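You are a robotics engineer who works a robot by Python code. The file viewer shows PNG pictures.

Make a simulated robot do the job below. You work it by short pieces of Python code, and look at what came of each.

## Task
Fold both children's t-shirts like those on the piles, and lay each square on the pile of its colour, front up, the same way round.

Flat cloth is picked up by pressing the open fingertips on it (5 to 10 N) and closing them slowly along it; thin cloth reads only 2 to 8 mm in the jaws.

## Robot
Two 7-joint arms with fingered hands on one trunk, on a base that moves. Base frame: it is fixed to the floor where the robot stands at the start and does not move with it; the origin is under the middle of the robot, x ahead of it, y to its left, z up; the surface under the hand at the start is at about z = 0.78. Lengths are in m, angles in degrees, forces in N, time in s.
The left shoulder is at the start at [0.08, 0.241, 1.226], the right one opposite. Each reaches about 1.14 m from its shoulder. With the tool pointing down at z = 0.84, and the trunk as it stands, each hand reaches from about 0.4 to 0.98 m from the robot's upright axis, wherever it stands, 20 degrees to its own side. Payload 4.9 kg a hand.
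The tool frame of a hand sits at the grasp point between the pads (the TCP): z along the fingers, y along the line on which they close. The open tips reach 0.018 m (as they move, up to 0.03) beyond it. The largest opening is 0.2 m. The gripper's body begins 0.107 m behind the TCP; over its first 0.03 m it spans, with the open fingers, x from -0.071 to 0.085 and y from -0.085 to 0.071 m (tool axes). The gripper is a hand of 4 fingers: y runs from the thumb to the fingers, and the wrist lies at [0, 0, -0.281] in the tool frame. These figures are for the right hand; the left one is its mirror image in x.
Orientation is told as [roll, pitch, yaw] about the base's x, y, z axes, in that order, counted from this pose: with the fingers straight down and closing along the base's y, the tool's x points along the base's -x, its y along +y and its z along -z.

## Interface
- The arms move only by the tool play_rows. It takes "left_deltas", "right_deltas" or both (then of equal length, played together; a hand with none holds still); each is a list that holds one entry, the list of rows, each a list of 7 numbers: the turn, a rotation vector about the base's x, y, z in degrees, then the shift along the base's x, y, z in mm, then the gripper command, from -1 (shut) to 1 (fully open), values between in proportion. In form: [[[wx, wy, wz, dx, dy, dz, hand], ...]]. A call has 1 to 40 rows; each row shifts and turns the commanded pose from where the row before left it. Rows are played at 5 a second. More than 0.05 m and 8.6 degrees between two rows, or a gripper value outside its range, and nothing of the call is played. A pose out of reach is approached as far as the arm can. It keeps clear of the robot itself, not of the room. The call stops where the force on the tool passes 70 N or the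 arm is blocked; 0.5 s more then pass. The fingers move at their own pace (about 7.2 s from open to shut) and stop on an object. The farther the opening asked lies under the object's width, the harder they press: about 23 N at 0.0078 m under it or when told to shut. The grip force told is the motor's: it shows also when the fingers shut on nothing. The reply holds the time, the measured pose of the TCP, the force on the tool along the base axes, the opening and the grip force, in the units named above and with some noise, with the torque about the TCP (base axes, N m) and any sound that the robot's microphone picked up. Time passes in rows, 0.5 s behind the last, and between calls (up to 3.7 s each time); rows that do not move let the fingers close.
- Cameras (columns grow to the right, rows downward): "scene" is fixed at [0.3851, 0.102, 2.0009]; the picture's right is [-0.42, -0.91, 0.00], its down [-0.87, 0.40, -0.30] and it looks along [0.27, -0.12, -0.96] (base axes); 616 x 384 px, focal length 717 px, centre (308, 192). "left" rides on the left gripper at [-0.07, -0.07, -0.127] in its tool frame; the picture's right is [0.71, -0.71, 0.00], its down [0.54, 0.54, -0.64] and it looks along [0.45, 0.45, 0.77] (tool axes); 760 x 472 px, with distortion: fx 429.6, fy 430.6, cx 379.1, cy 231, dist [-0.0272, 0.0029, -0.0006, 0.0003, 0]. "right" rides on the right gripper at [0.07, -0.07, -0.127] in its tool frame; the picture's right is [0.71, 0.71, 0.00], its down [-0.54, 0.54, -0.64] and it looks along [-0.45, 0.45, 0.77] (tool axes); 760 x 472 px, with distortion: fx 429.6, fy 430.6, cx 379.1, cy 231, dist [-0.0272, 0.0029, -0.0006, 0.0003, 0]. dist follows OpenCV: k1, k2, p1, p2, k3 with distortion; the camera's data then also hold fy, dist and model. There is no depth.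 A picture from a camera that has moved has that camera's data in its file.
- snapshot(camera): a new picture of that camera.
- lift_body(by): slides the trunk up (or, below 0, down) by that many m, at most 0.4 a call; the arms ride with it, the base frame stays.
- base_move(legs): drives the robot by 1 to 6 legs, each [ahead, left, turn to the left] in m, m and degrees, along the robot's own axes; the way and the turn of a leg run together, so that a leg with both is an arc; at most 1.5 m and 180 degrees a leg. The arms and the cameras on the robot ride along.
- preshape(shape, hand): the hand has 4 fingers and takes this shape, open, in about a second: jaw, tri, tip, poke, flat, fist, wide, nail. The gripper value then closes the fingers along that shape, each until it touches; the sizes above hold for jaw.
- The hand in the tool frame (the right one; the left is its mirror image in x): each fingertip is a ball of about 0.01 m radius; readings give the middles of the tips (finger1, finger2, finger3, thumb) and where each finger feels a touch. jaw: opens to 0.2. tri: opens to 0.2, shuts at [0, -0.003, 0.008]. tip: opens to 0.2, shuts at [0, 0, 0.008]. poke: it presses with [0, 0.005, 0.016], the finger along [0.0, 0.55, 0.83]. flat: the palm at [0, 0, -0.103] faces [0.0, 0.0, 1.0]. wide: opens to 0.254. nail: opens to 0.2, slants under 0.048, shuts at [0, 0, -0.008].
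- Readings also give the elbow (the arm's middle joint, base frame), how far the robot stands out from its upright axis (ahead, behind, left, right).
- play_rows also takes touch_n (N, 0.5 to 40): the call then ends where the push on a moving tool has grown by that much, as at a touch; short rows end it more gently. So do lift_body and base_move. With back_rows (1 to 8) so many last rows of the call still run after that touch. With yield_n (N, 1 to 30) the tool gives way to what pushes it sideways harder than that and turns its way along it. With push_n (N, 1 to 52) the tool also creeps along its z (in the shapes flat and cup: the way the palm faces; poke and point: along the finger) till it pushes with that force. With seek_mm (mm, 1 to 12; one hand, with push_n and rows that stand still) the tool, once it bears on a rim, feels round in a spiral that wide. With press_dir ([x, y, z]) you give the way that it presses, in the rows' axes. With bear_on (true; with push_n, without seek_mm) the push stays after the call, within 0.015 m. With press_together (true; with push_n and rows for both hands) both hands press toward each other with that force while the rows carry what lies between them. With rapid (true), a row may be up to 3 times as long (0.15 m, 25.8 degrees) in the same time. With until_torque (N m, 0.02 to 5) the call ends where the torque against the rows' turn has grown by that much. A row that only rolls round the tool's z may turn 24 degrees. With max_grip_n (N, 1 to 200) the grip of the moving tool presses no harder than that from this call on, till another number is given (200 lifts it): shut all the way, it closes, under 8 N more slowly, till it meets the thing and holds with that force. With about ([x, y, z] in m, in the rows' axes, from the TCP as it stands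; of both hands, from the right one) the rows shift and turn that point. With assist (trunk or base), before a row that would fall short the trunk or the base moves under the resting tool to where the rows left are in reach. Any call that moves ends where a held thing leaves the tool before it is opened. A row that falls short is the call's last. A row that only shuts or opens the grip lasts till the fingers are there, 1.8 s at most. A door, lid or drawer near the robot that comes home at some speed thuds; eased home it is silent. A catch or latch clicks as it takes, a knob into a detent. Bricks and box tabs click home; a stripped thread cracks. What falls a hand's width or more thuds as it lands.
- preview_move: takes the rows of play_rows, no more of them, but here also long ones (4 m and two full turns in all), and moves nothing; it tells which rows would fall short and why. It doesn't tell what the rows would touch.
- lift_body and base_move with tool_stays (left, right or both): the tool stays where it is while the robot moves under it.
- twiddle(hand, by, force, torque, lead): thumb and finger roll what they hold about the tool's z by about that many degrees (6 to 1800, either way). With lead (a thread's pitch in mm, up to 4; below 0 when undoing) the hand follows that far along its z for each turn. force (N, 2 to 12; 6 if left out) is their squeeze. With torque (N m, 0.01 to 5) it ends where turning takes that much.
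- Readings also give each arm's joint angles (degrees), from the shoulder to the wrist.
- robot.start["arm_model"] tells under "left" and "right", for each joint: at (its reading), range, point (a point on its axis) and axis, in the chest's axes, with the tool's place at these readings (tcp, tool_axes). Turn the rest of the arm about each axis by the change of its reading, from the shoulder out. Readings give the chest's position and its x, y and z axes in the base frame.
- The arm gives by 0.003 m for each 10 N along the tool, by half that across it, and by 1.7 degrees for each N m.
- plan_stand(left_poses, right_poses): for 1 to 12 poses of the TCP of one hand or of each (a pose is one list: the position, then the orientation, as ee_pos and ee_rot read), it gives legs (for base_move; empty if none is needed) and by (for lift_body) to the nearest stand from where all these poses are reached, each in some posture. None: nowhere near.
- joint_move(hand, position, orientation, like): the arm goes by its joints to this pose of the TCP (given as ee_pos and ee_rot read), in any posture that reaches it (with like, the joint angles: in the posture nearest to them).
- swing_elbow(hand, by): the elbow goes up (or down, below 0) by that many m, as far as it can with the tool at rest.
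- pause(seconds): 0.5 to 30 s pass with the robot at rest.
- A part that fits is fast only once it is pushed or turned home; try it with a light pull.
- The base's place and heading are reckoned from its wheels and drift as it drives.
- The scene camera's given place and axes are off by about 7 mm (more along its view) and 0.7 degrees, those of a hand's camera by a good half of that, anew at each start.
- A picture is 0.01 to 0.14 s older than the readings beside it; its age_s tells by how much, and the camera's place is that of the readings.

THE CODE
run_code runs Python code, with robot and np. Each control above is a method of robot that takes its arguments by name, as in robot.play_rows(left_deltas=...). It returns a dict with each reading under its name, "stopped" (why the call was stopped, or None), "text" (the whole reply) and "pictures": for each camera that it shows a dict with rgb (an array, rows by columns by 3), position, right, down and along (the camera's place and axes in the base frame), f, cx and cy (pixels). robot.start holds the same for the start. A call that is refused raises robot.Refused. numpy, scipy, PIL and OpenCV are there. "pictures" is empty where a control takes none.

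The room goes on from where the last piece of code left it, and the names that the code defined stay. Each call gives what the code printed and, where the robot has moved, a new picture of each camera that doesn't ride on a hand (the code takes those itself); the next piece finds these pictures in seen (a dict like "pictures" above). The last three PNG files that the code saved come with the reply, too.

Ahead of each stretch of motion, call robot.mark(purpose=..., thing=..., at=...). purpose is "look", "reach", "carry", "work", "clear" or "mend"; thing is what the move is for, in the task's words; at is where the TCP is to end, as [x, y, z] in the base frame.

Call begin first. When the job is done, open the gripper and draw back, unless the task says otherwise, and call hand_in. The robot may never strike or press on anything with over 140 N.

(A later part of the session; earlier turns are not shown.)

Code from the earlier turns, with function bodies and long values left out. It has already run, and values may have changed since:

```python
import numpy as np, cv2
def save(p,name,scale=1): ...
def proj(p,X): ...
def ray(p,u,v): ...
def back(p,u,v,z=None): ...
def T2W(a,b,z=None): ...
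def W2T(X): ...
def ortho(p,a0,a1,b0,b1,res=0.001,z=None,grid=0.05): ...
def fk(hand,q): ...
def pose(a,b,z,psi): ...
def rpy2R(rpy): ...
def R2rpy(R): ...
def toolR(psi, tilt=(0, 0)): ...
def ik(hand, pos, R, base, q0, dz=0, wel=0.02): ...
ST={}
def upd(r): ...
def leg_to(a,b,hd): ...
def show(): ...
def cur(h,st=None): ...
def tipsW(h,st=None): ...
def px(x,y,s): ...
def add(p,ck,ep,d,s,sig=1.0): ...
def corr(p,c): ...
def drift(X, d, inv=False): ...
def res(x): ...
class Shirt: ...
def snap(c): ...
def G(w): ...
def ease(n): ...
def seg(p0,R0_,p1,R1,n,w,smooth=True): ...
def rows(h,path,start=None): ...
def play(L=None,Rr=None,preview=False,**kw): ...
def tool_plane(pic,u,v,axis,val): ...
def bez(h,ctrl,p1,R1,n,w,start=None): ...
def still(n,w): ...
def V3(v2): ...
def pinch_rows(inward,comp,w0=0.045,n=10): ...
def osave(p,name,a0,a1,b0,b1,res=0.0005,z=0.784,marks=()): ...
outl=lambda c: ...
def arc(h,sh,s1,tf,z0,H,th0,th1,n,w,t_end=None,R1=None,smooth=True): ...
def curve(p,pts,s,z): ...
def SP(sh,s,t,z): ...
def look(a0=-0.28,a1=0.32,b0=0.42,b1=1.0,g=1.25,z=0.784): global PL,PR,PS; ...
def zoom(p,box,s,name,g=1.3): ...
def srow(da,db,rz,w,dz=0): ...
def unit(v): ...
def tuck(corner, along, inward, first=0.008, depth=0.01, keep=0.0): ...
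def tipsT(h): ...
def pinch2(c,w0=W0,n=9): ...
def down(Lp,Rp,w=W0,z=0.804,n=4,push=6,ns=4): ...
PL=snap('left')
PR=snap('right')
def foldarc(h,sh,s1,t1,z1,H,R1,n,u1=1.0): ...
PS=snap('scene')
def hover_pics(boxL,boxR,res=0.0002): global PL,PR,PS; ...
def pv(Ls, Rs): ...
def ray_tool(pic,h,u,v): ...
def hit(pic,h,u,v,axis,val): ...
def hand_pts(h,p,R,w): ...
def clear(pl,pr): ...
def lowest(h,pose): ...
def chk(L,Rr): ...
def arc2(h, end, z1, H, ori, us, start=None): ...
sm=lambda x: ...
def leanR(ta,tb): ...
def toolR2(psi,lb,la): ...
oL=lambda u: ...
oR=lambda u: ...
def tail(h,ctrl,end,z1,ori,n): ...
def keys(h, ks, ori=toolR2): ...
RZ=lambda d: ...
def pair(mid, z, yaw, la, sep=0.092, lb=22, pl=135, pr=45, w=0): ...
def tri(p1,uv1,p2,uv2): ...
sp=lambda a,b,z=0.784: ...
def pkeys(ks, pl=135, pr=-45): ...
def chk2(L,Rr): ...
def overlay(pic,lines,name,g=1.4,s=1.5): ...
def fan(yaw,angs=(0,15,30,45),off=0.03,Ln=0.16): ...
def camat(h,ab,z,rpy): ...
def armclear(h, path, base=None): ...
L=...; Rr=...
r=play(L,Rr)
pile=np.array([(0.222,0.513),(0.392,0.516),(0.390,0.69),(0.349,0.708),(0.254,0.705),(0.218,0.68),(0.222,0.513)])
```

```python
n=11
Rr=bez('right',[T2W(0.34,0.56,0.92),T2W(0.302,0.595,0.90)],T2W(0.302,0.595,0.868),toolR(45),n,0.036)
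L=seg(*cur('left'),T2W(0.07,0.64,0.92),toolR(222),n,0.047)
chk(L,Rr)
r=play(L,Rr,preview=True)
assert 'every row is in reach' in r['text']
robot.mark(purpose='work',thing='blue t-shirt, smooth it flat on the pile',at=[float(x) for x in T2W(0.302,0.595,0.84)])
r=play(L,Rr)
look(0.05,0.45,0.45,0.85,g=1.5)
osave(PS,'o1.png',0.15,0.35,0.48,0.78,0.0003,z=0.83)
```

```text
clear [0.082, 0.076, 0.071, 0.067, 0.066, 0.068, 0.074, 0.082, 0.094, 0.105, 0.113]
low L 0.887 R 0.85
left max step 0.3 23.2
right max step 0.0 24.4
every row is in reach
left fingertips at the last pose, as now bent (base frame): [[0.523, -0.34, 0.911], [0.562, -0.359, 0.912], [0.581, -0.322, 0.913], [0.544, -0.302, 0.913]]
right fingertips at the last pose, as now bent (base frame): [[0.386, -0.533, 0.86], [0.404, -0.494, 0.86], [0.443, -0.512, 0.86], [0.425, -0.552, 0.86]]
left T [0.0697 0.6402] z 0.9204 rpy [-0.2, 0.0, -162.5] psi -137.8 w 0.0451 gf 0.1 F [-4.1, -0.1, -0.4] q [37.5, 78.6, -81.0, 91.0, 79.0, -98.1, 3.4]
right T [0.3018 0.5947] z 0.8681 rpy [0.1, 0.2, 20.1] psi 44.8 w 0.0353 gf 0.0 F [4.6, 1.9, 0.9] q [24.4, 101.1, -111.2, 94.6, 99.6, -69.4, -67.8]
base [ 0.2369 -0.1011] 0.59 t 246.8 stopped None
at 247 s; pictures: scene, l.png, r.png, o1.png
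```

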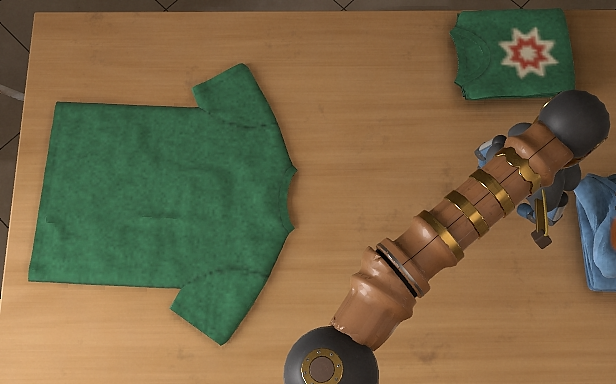

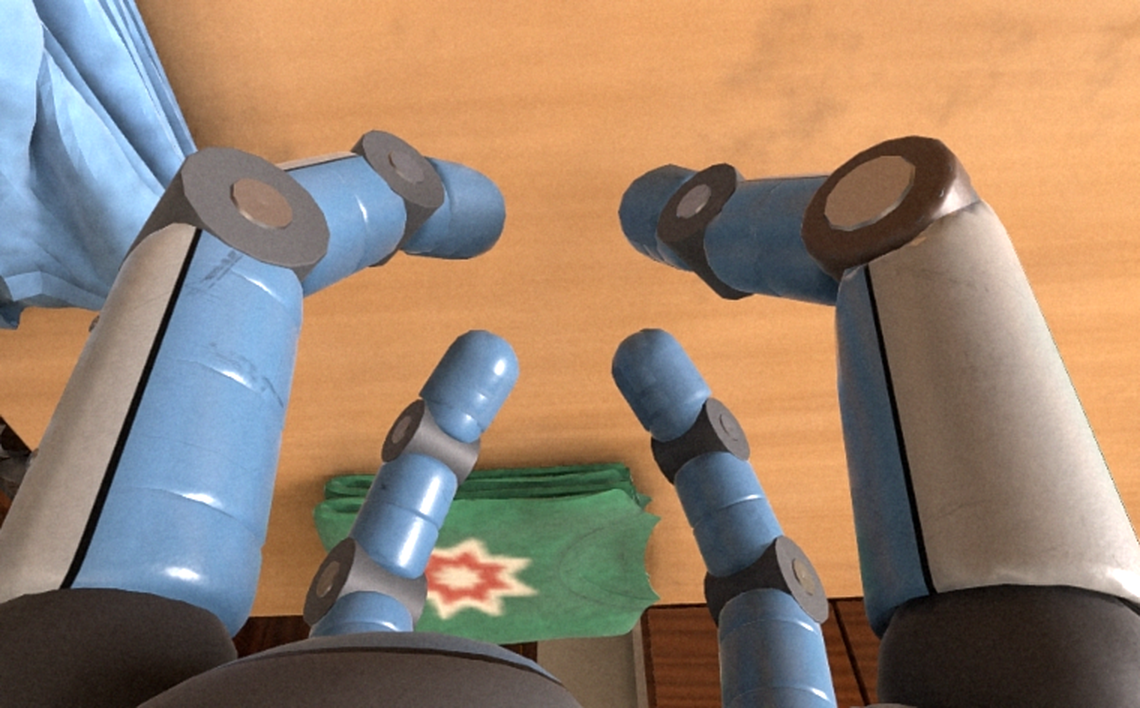

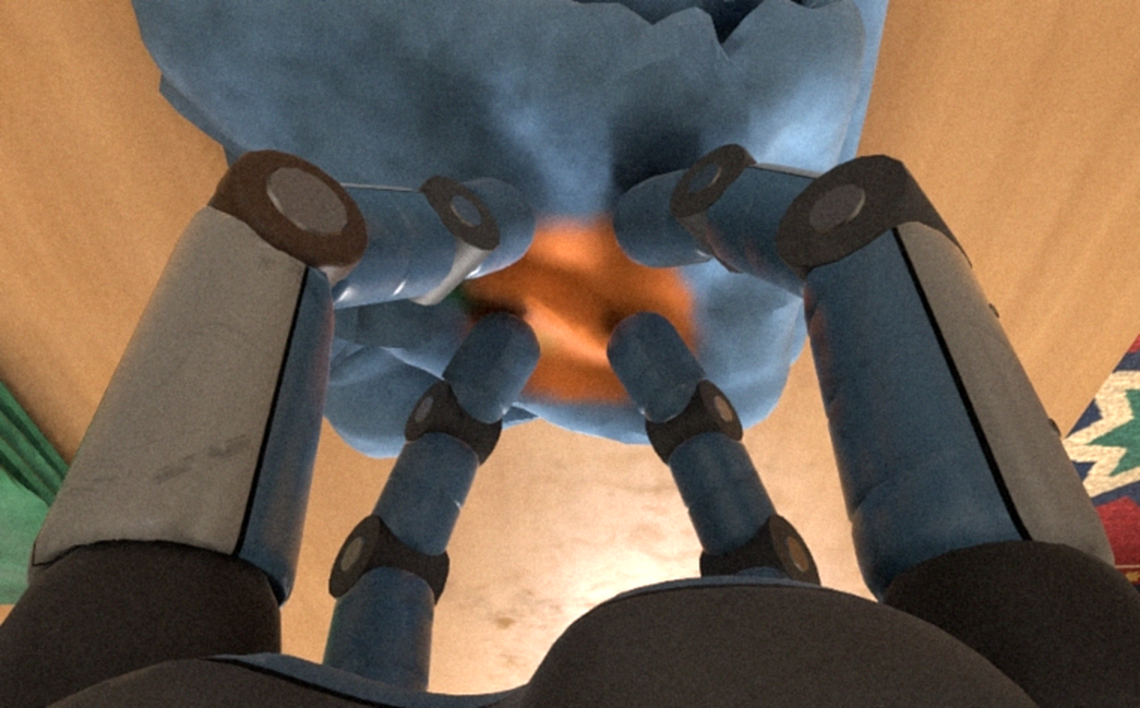

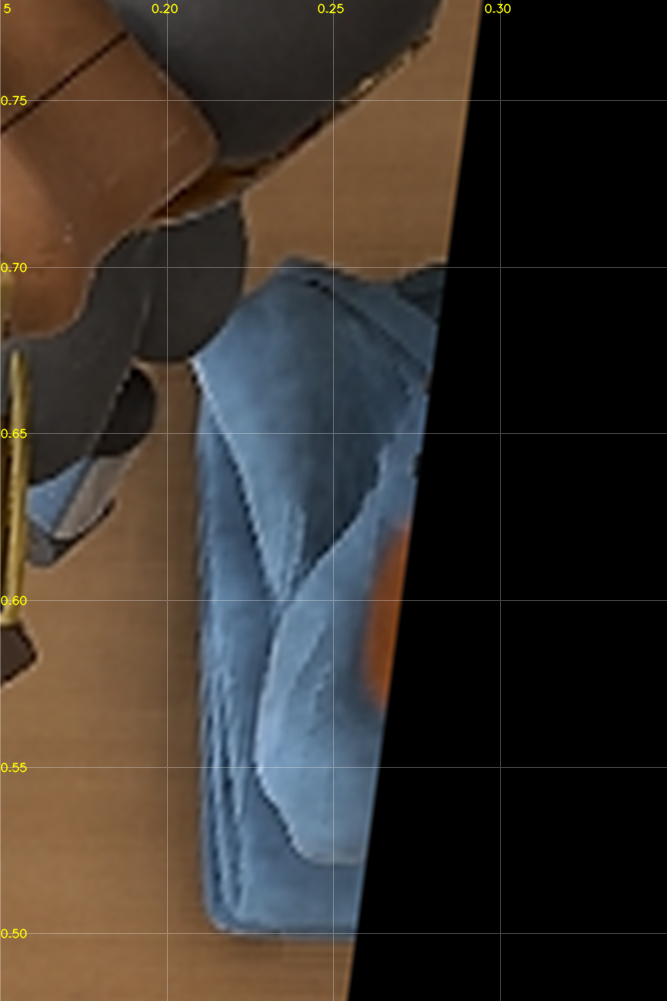

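```python
down(None,(0.302,0.595),w=0.037,z=0.844,n=3)
r=upd(robot.play_rows(right_deltas=[still(3,0.037)+[srow(0,0,0,w) for w in np.linspace(0.045,0.115,10)]],push_n=3.5)); show()
look(0.05,0.45,0.45,0.85,g=1.5)
osave(PS,'o1.png',0.15,0.35,0.48,0.78,0.0003,z=0.825)
```

```text
left T [0.0701 0.6399] z 0.92 rpy [-0.2, 0.1, -162.5] psi -137.8 w 0.0451 gf 0.1 F [-3.7, -0.1, -0.4] q [37.5, 78.5, -81.1, 91.1, 78.9, -98.1, 3.5]
right T [0.3022 0.5948] z 0.8445 rpy [0.1, 0.2, 20.1] psi 44.8 w 0.0367 gf 0.0 F [0.8, 2.6, 0.9] q [23.9, 99.6, -112.9, 93.9, 98.2, -67.8, -67.6]
base [ 0.2369 -0.1011] 0.59 t 247.9 stopped None
left T [0.0701 0.64  ] z 0.92 rpy [-0.2, 0.1, -162.5] psi -137.8 w 0.0451 gf 0.0 F [-3.6, -0.2, -0.5] q [37.5, 78.5, -81.1, 91.1, 78.9, -98.1, 3.5]
right T [0.3021 0.5955] z 0.8416 rpy [0.1, 0.2, 20.0] psi 44.7 w 0.1165 gf 14.3 F [1.7, 0.6, 2.4] q [23.9, 98.8, -112.5, 93.6, 97.5, -68.3, -67.6]
base [ 0.2369 -0.1011] 0.59 t 254.2 stopped None
at 255 s; pictures: scene, l.png, r.png, o1.png
```

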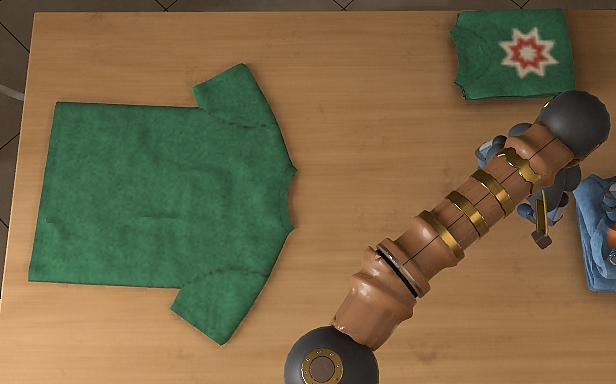

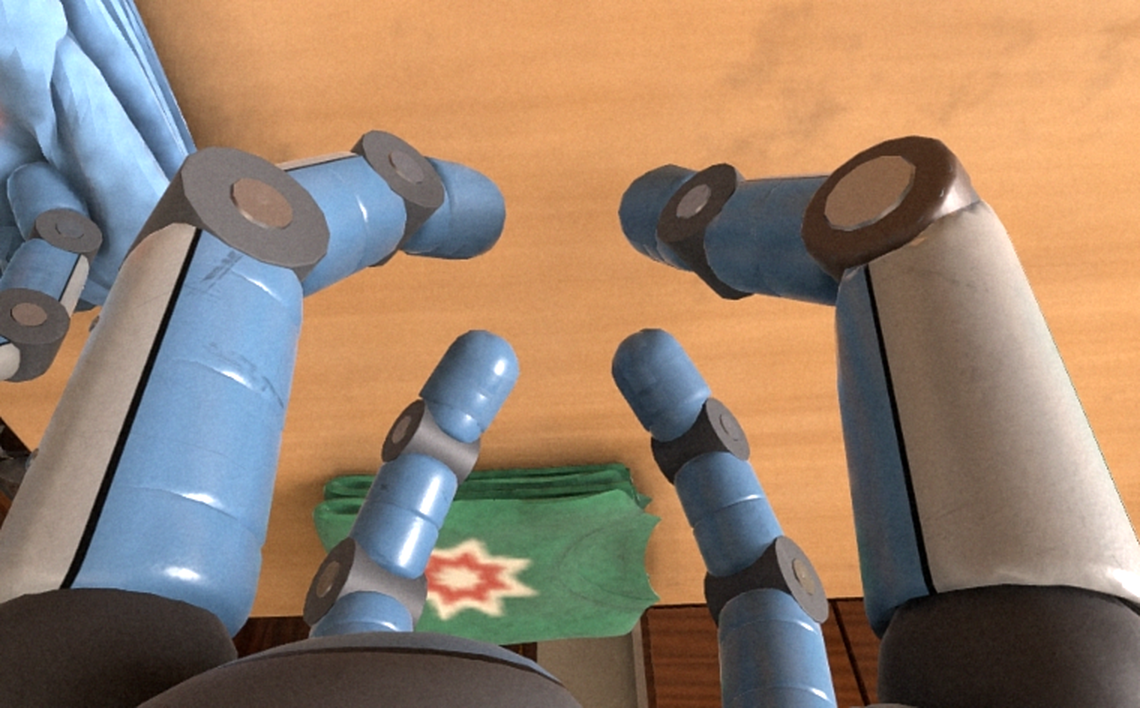

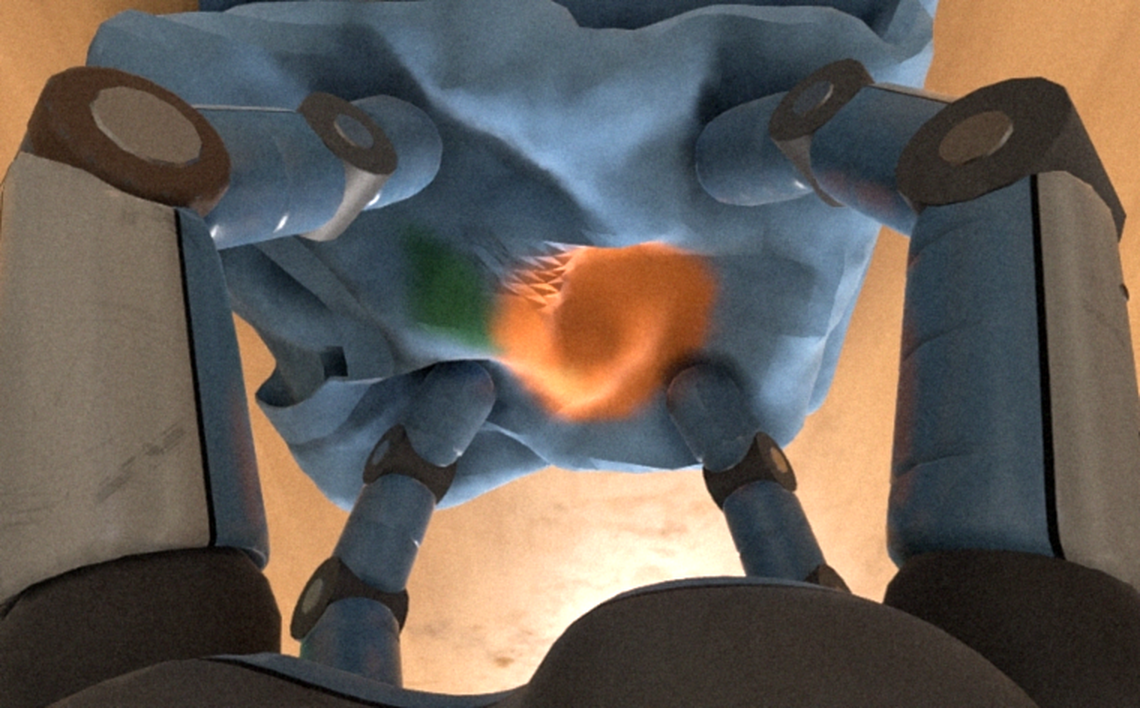

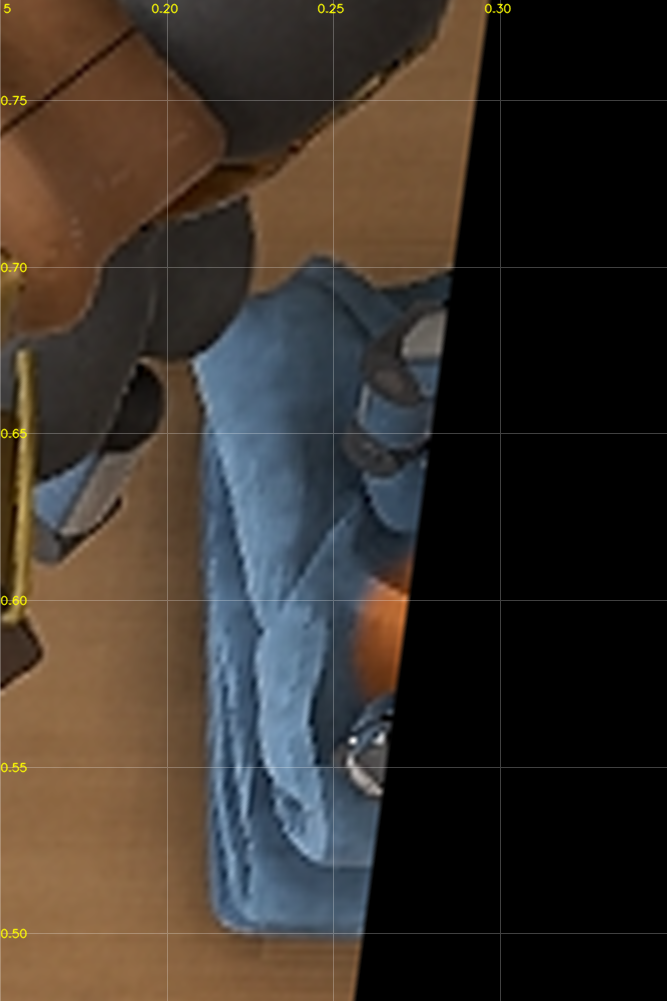

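```python
print(ST['right_fingertips'],ST.get('right_touch'),np.round(tipsT('right'),3))
q=dict(PR); q['rgb']=np.clip(PR['rgb']*1.8,0,255); osave(q,'r.png',0.17,0.44,0.47,0.76,0.0003,z=0.832,marks=[pile]+tipsT('right'))
```

```text
[[0.0691, 0.0003, 0.0085], [-0.0005, 0.0705, 0.0084], [-0.063, -0.0001, 0.0083], [0.0002, -0.0683, 0.0078]] [None, None, None, [-0.0019, -0.0159, 0.0162]] [[0.35  0.546]
 [0.252 0.546]
 [0.258 0.64 ]
 [0.351 0.643]]
at 255 s; pictures: r.png
```

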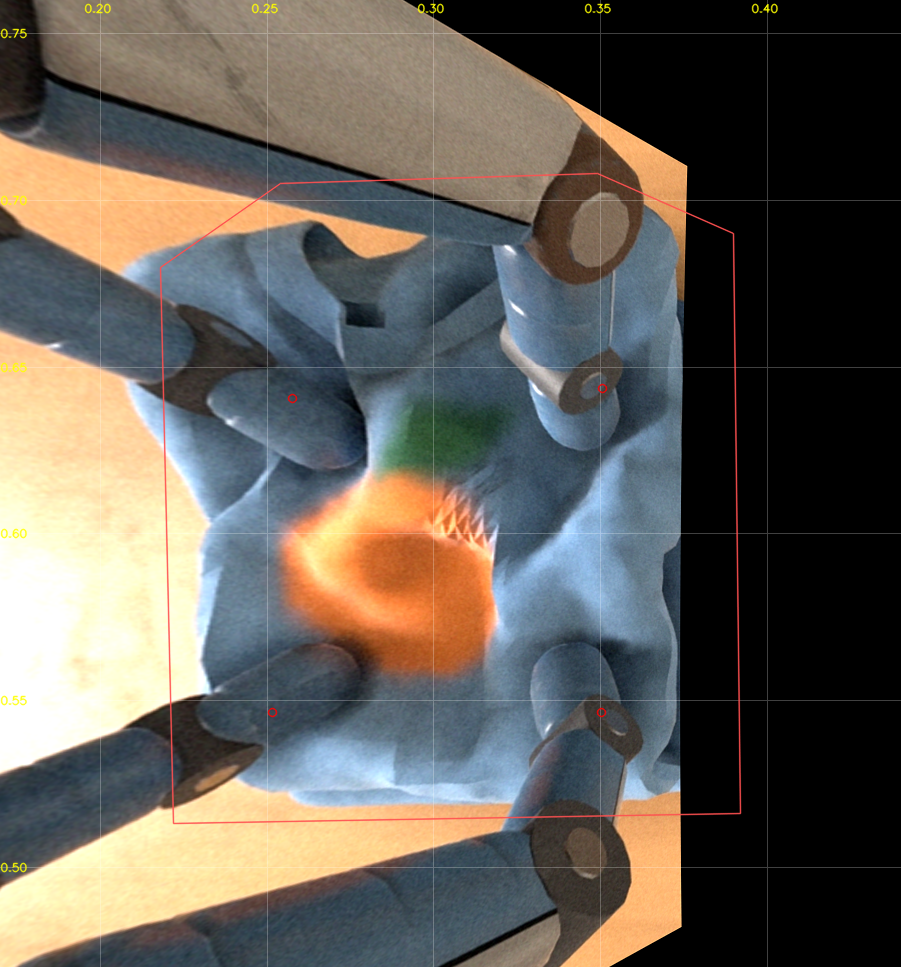

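```python
Rr=keys('right',[(0,0.302,0.5955,0.8416,44.7,0,0,0.115),(3,0.302,0.5955,0.850,45,0,0,0.120),(9,0.302,0.594,0.849,45,0,0,0.155),(15,0.302,0.592,0.846,45,0,0,0.188),(17,0.302,0.592,0.848,45,0,0,0.19),(22,0.295,0.60,0.925,45,0,0,0.19)])
r=play(None,Rr[:9])
print(ST['right_fingertips'])
look(0.05,0.45,0.45,0.85,g=1.5)
q=dict(PR); q['rgb']=np.clip(PR['rgb']*1.8,0,255); osave(q,'l.png',0.17,0.44,0.47,0.76,0.0003,z=0.835,marks=[pile]+tipsT('right'))
osave(PS,'o1.png',0.15,0.35,0.48,0.78,0.0003,z=0.825)
```

```text
left T [0.0701 0.64  ] z 0.9199 rpy [-0.2, 0.1, -162.5] psi -137.8 w 0.0451 gf 0.1 F [-3.7, 0.0, -0.6] q [37.5, 78.5, -81.1, 91.1, 78.9, -98.1, 3.5]
right T [0.3018 0.5939] z 0.849 rpy [-0.2, -0.3, 20.6] psi 45.3 w 0.1557 gf 0.0 F [2.9, 0.1, -0.6] q [24.4, 99.4, -111.9, 94.7, 97.1, -68.4, -67.5]
base [ 0.2369 -0.1011] 0.59 t 259.1 stopped None
[[0.0901, 0.0004, 0.008], [0.0002, 0.0866, 0.0076], [-0.0872, 0.0002, 0.0084], [-0.0006, -0.0863, 0.0085]]
at 259 s; pictures: scene, r.png, l.png, o1.png
```

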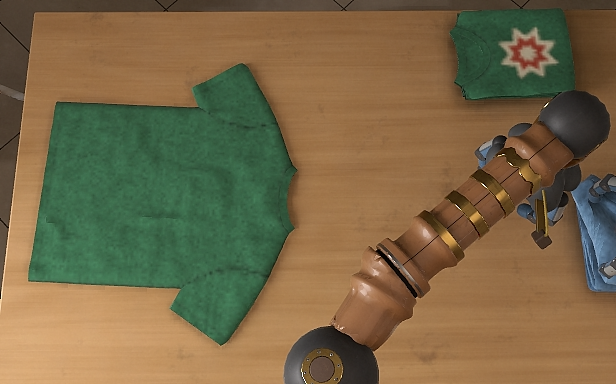

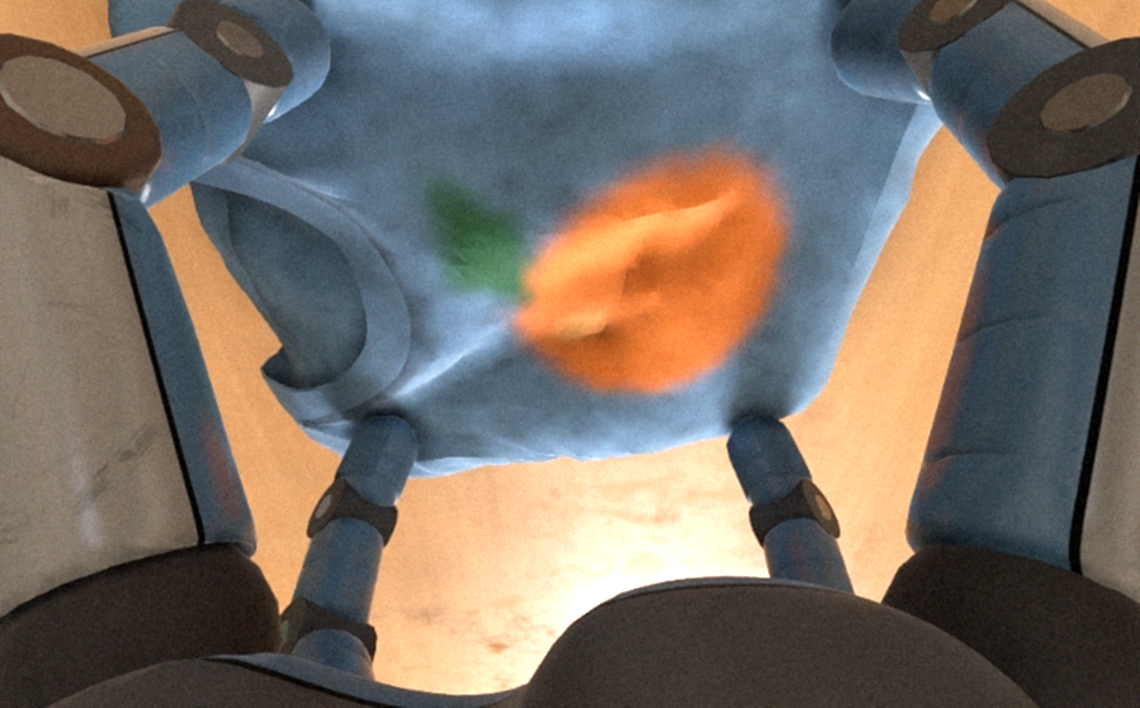

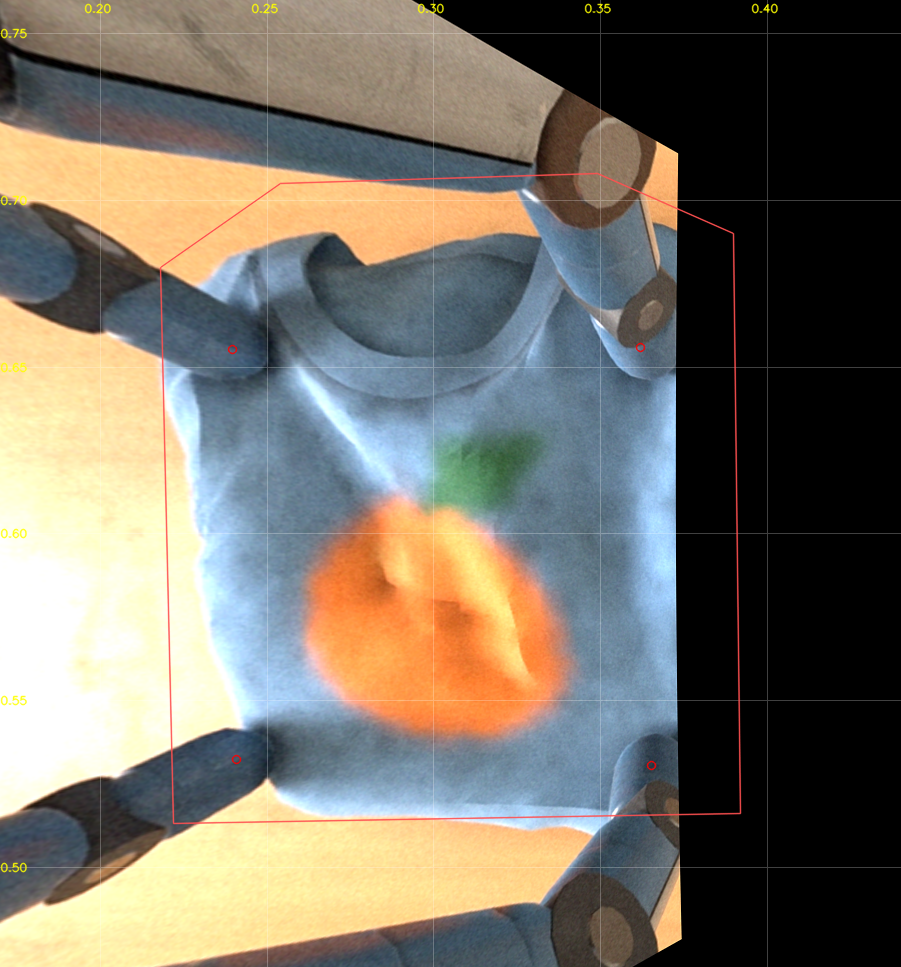

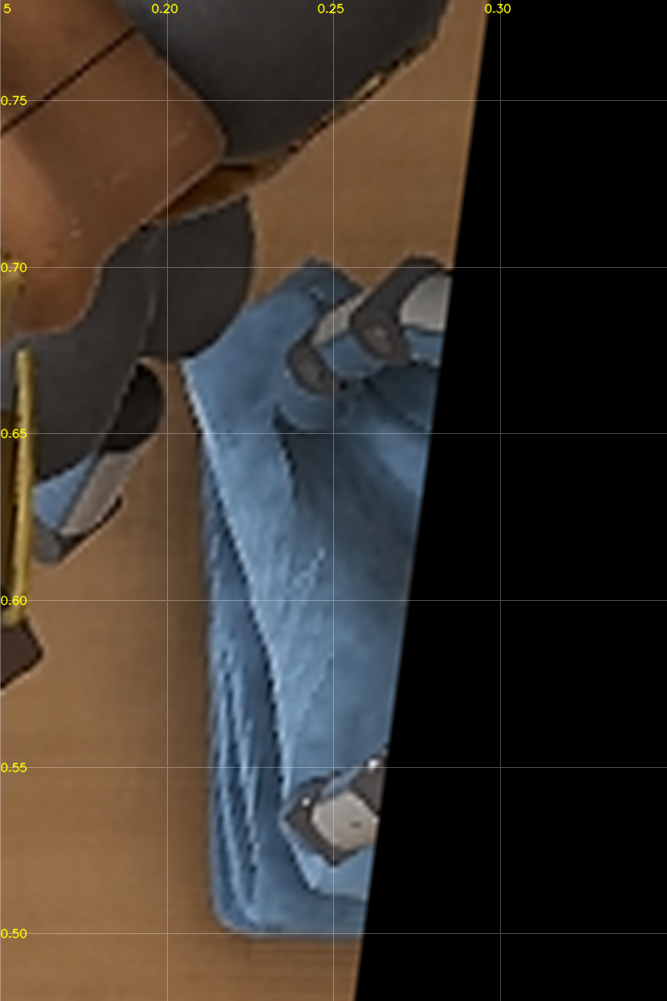

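```python
Rr=keys('right',[(0,0.3018,0.594,0.849,45.3,0,0,0.157),(3,0.302,0.594,0.870,45,0,0,0.160),(8,0.315,0.605,0.95,45,0,0,0.160)])
robot.mark(purpose='clear',thing='blue t-shirt on its pile',at=[float(x) for x in Rr[-1][0]])
r=play(None,Rr)
look(0.05,0.45,0.45,0.85,g=1.5)
q=dict(PR); q['rgb']=np.clip(PR['rgb']*1.7,0,255); osave(q,'l.png',0.17,0.44,0.47,0.76,0.0003,z=0.828,marks=[pile])
osave(PS,'o1.png',0.15,0.35,0.48,0.78,0.0003,z=0.825)
```

```text
left T [0.0702 0.6399] z 0.92 rpy [-0.2, 0.1, -162.5] psi -137.8 w 0.0451 gf 0.0 F [-3.4, 0.2, -0.1] q [37.5, 78.5, -81.2, 91.1, 78.8, -98.0, 3.5]
right T [0.3163 0.6043] z 0.9493 rpy [0.0, 0.1, 20.2] psi 44.9 w 0.1596 gf 0.0 F [2.7, 2.6, 1.0] q [27.0, 106.0, -105.9, 94.5, 104.6, -74.5, -71.0]
base [ 0.2369 -0.1011] 0.59 t 261.3 stopped None
at 261 s; pictures: scene, r.png, l.png, o1.png
```

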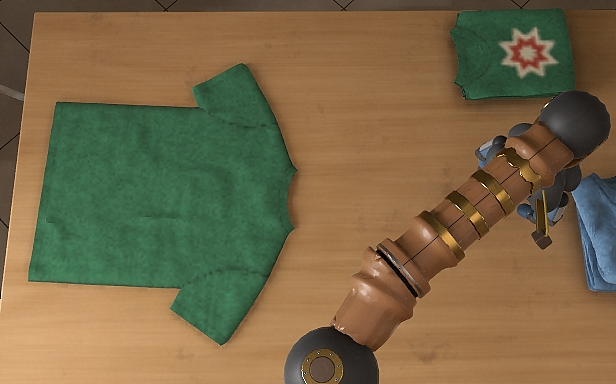

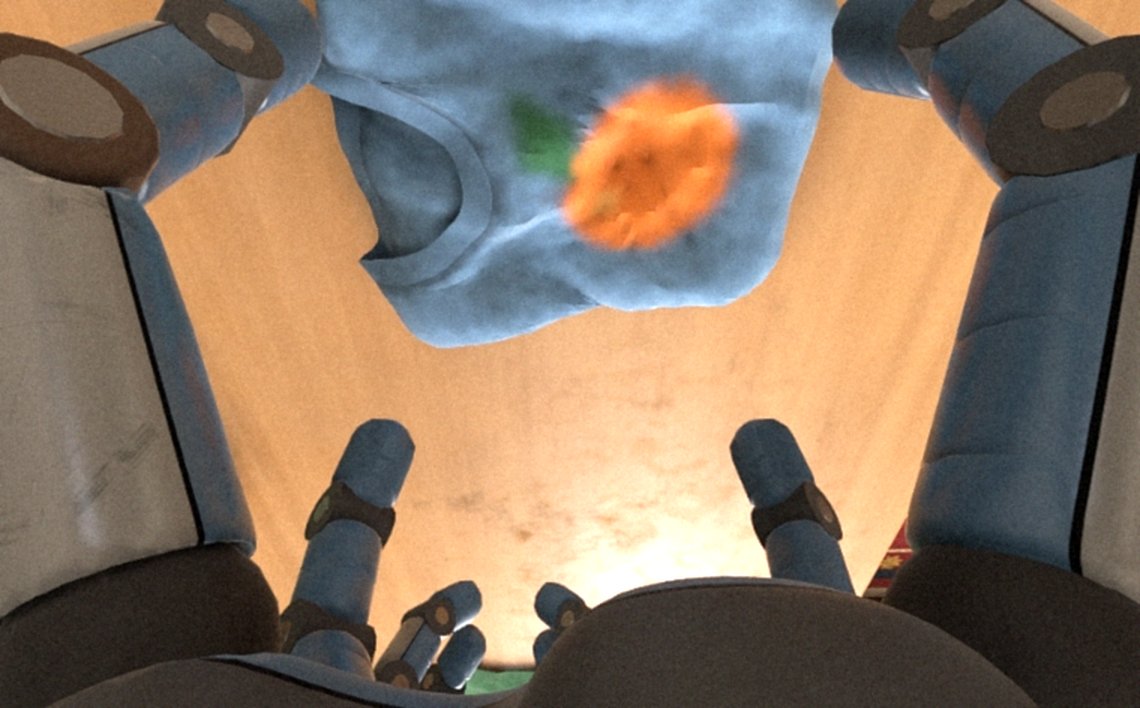

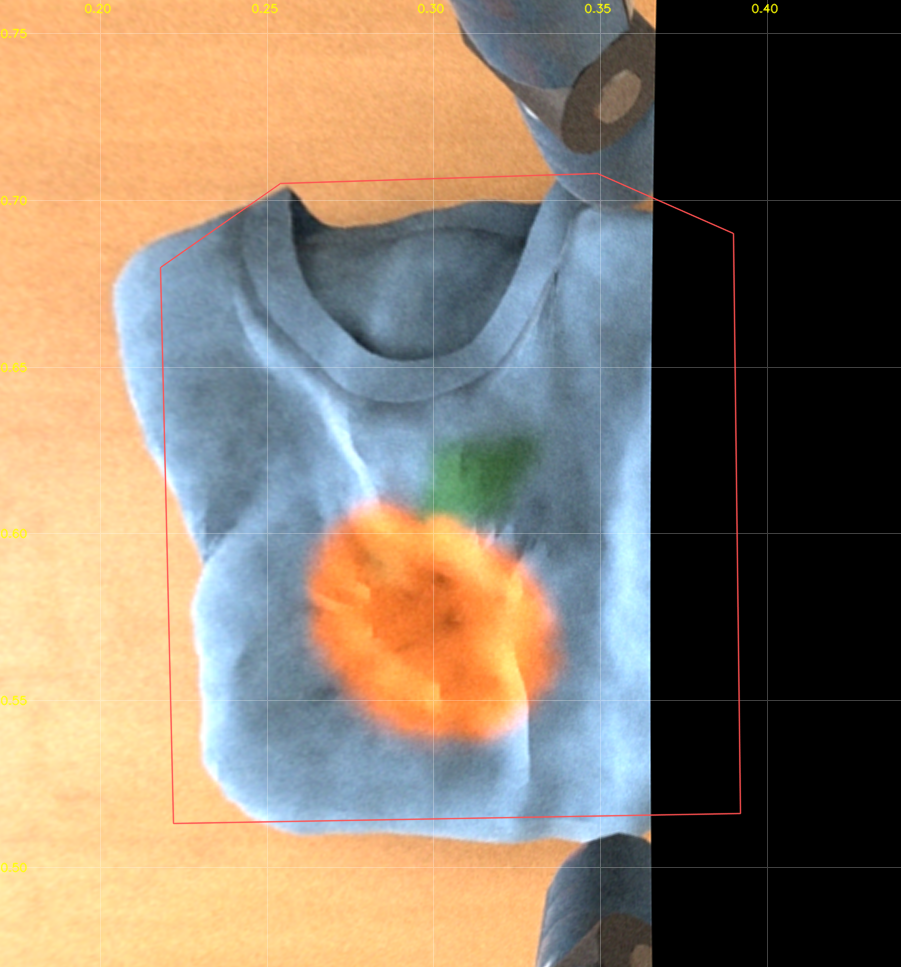

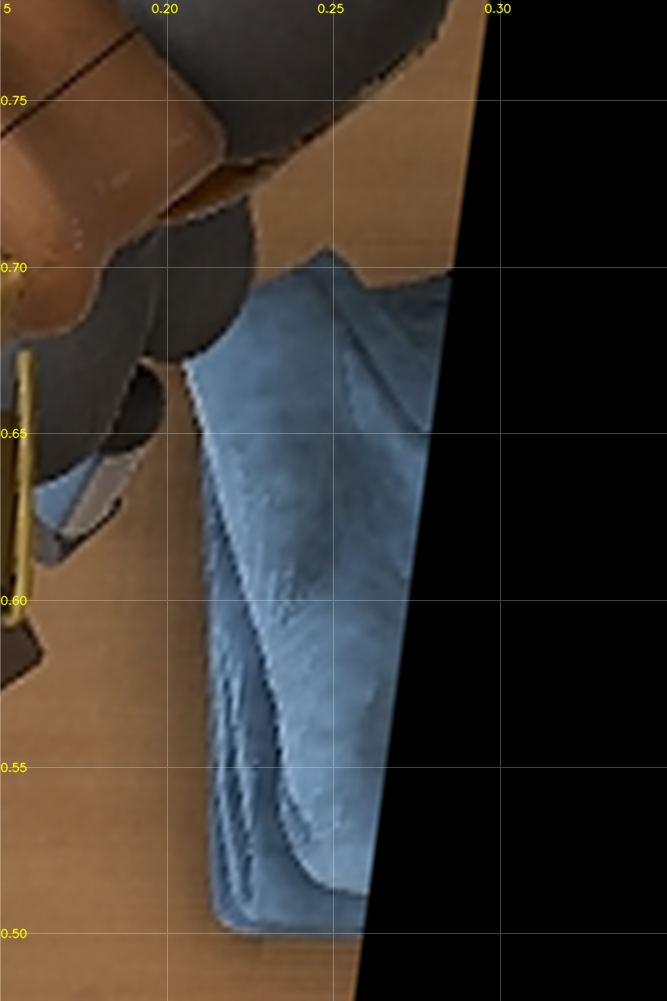

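```python
Rr=seg(*cur('right'),T2W(0.385,0.63,0.955),toolR(36),5,0.16)
r=play(None,Rr)
look(0.05,0.45,0.45,0.85,g=1.5)
q=dict(PR); q['rgb']=np.clip(PR['rgb']*1.7,0,255); osave(q,'l.png',0.17,0.44,0.47,0.76,0.0003,z=0.828,marks=[pile])
PRb=PR
```

```text
left T [0.07   0.6399] z 0.9196 rpy [-0.2, 0.1, -162.5] psi -137.8 w 0.0451 gf 0.0 F [-2.8, -0.5, 0.4] q [37.5, 78.5, -81.1, 91.1, 78.9, -98.1, 3.5]
right T [0.3846 0.6306] z 0.9554 rpy [0.1, 0.3, 11.6] psi 36.3 w 0.1596 gf 0.0 F [2.2, 1.8, -0.3] q [32.3, 106.9, -106.3, 92.4, 106.2, -74.6, -70.3]
base [ 0.2369 -0.1011] 0.59 t 262.8 stopped None
at 263 s; pictures: scene, r.png, o1.png, l.png
```

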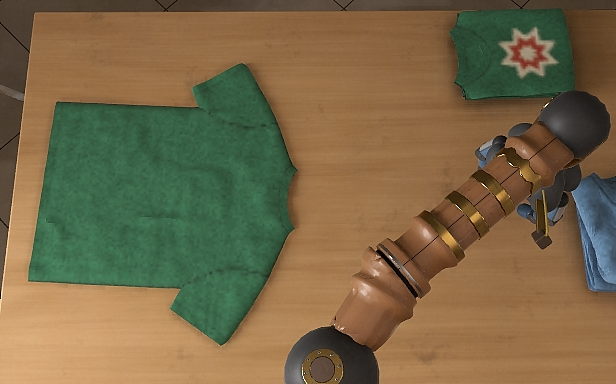

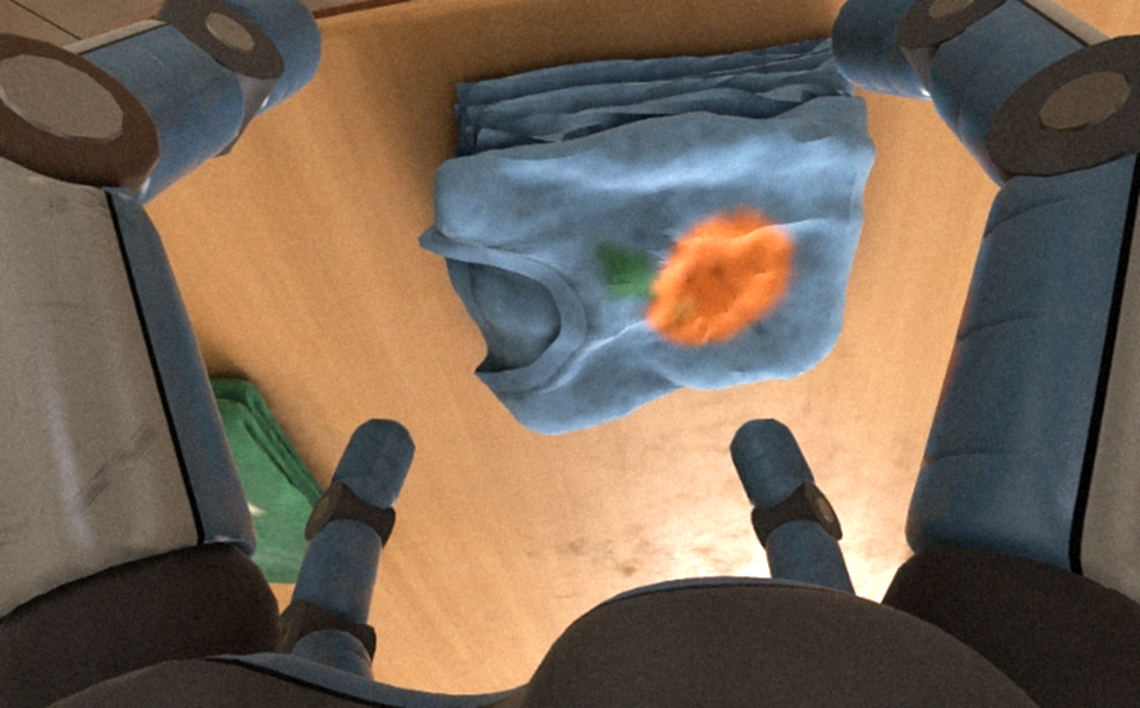

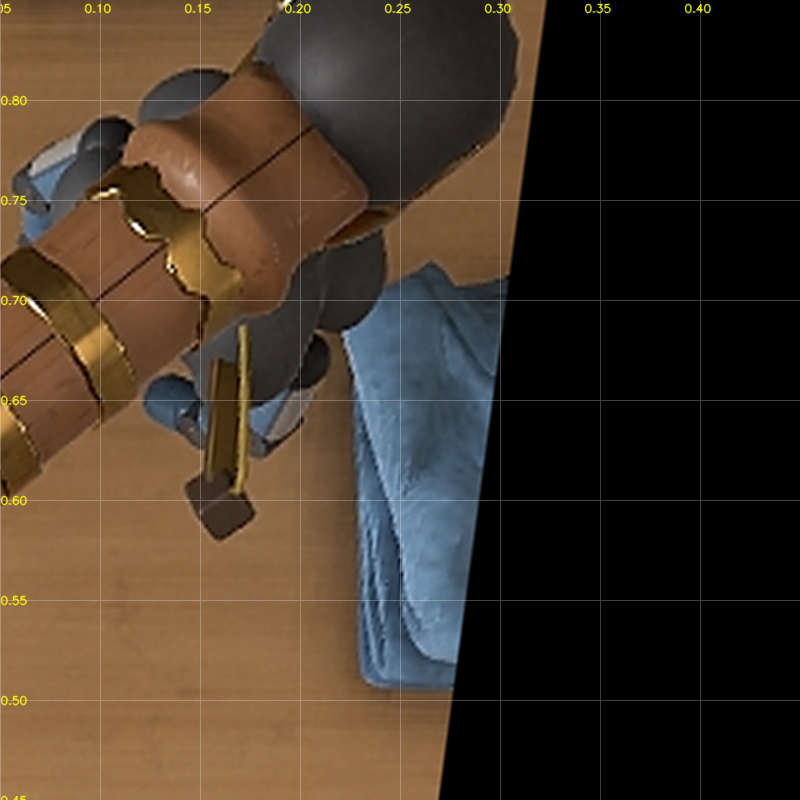

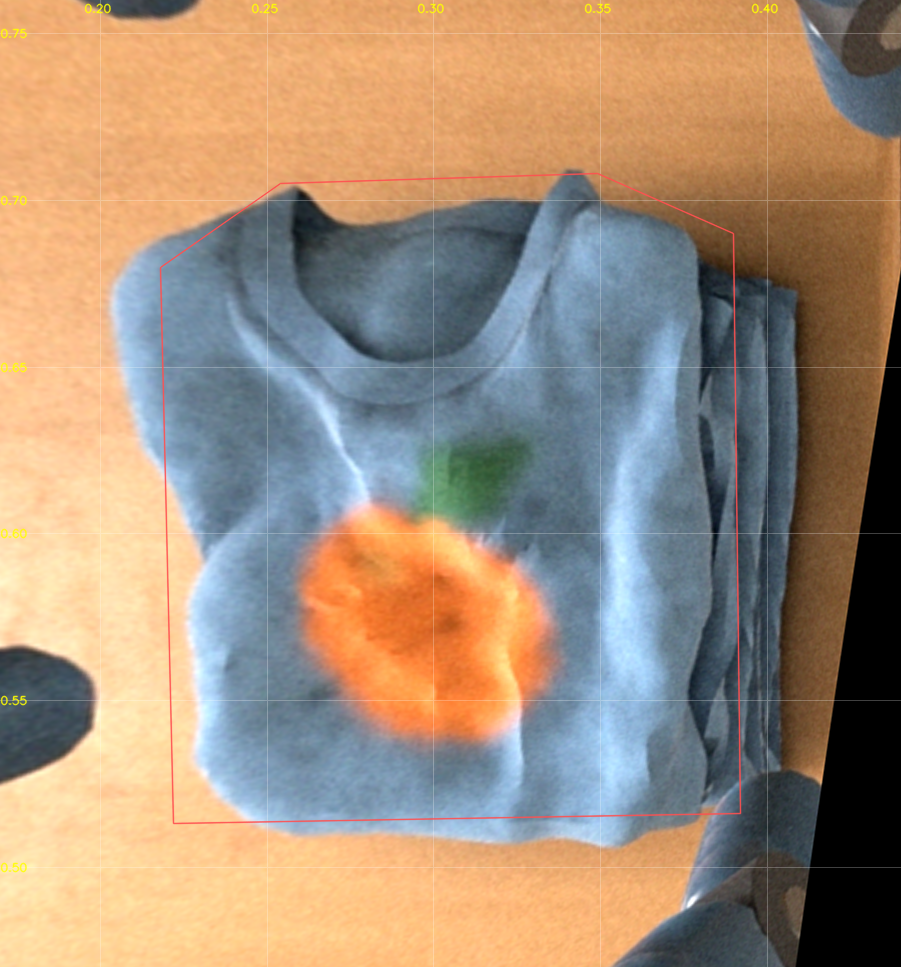

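```python
robot.mark(purpose='reach',thing='green t-shirt, far sleeve and far hem corner',at=[float(x) for x in T2W(-0.376,0.911,0.80)])
leg=leg_to(-0.52,0.05,0.0); print(leg)
r=upd(robot.base_move(legs=[leg])); show(); print(ST['left_elbow'],ST['right_elbow'],ST['stands out'])
look(-0.82,-0.2,0.38,1.02,g=1.4,z=0.782)
```

```text
[0.15498713253338275, 0.7560982864382535, -0.5891049260285826]
left T [-0.6834  0.7963] z 0.9193 rpy [-0.1, -0.1, -163.3] psi -138.6 w 0.0451 gf 0.0 F [-2.5, -1.1, -1.4] q [35.5, 78.9, -81.4, 90.6, 78.6, -98.5, 5.1]
right T [-0.3694  0.7822] z 0.9555 rpy [0.0, 0.4, 10.3] psi 35.0 w 0.1596 gf 0.0 F [2.6, 0.8, -0.5] q [34.6, 106.3, -106.1, 93.1, 106.0, -73.7, -71.4]
base [-0.5279  0.0503] -0.31 t 266.8 stopped None
[0.88, 0.682, 1.145] [0.491, -0.148, 1.34] [0.83, 0.3, 0.55, 0.54]
at 267 s; pictures: scene, l.png, r.png, o1.png
```

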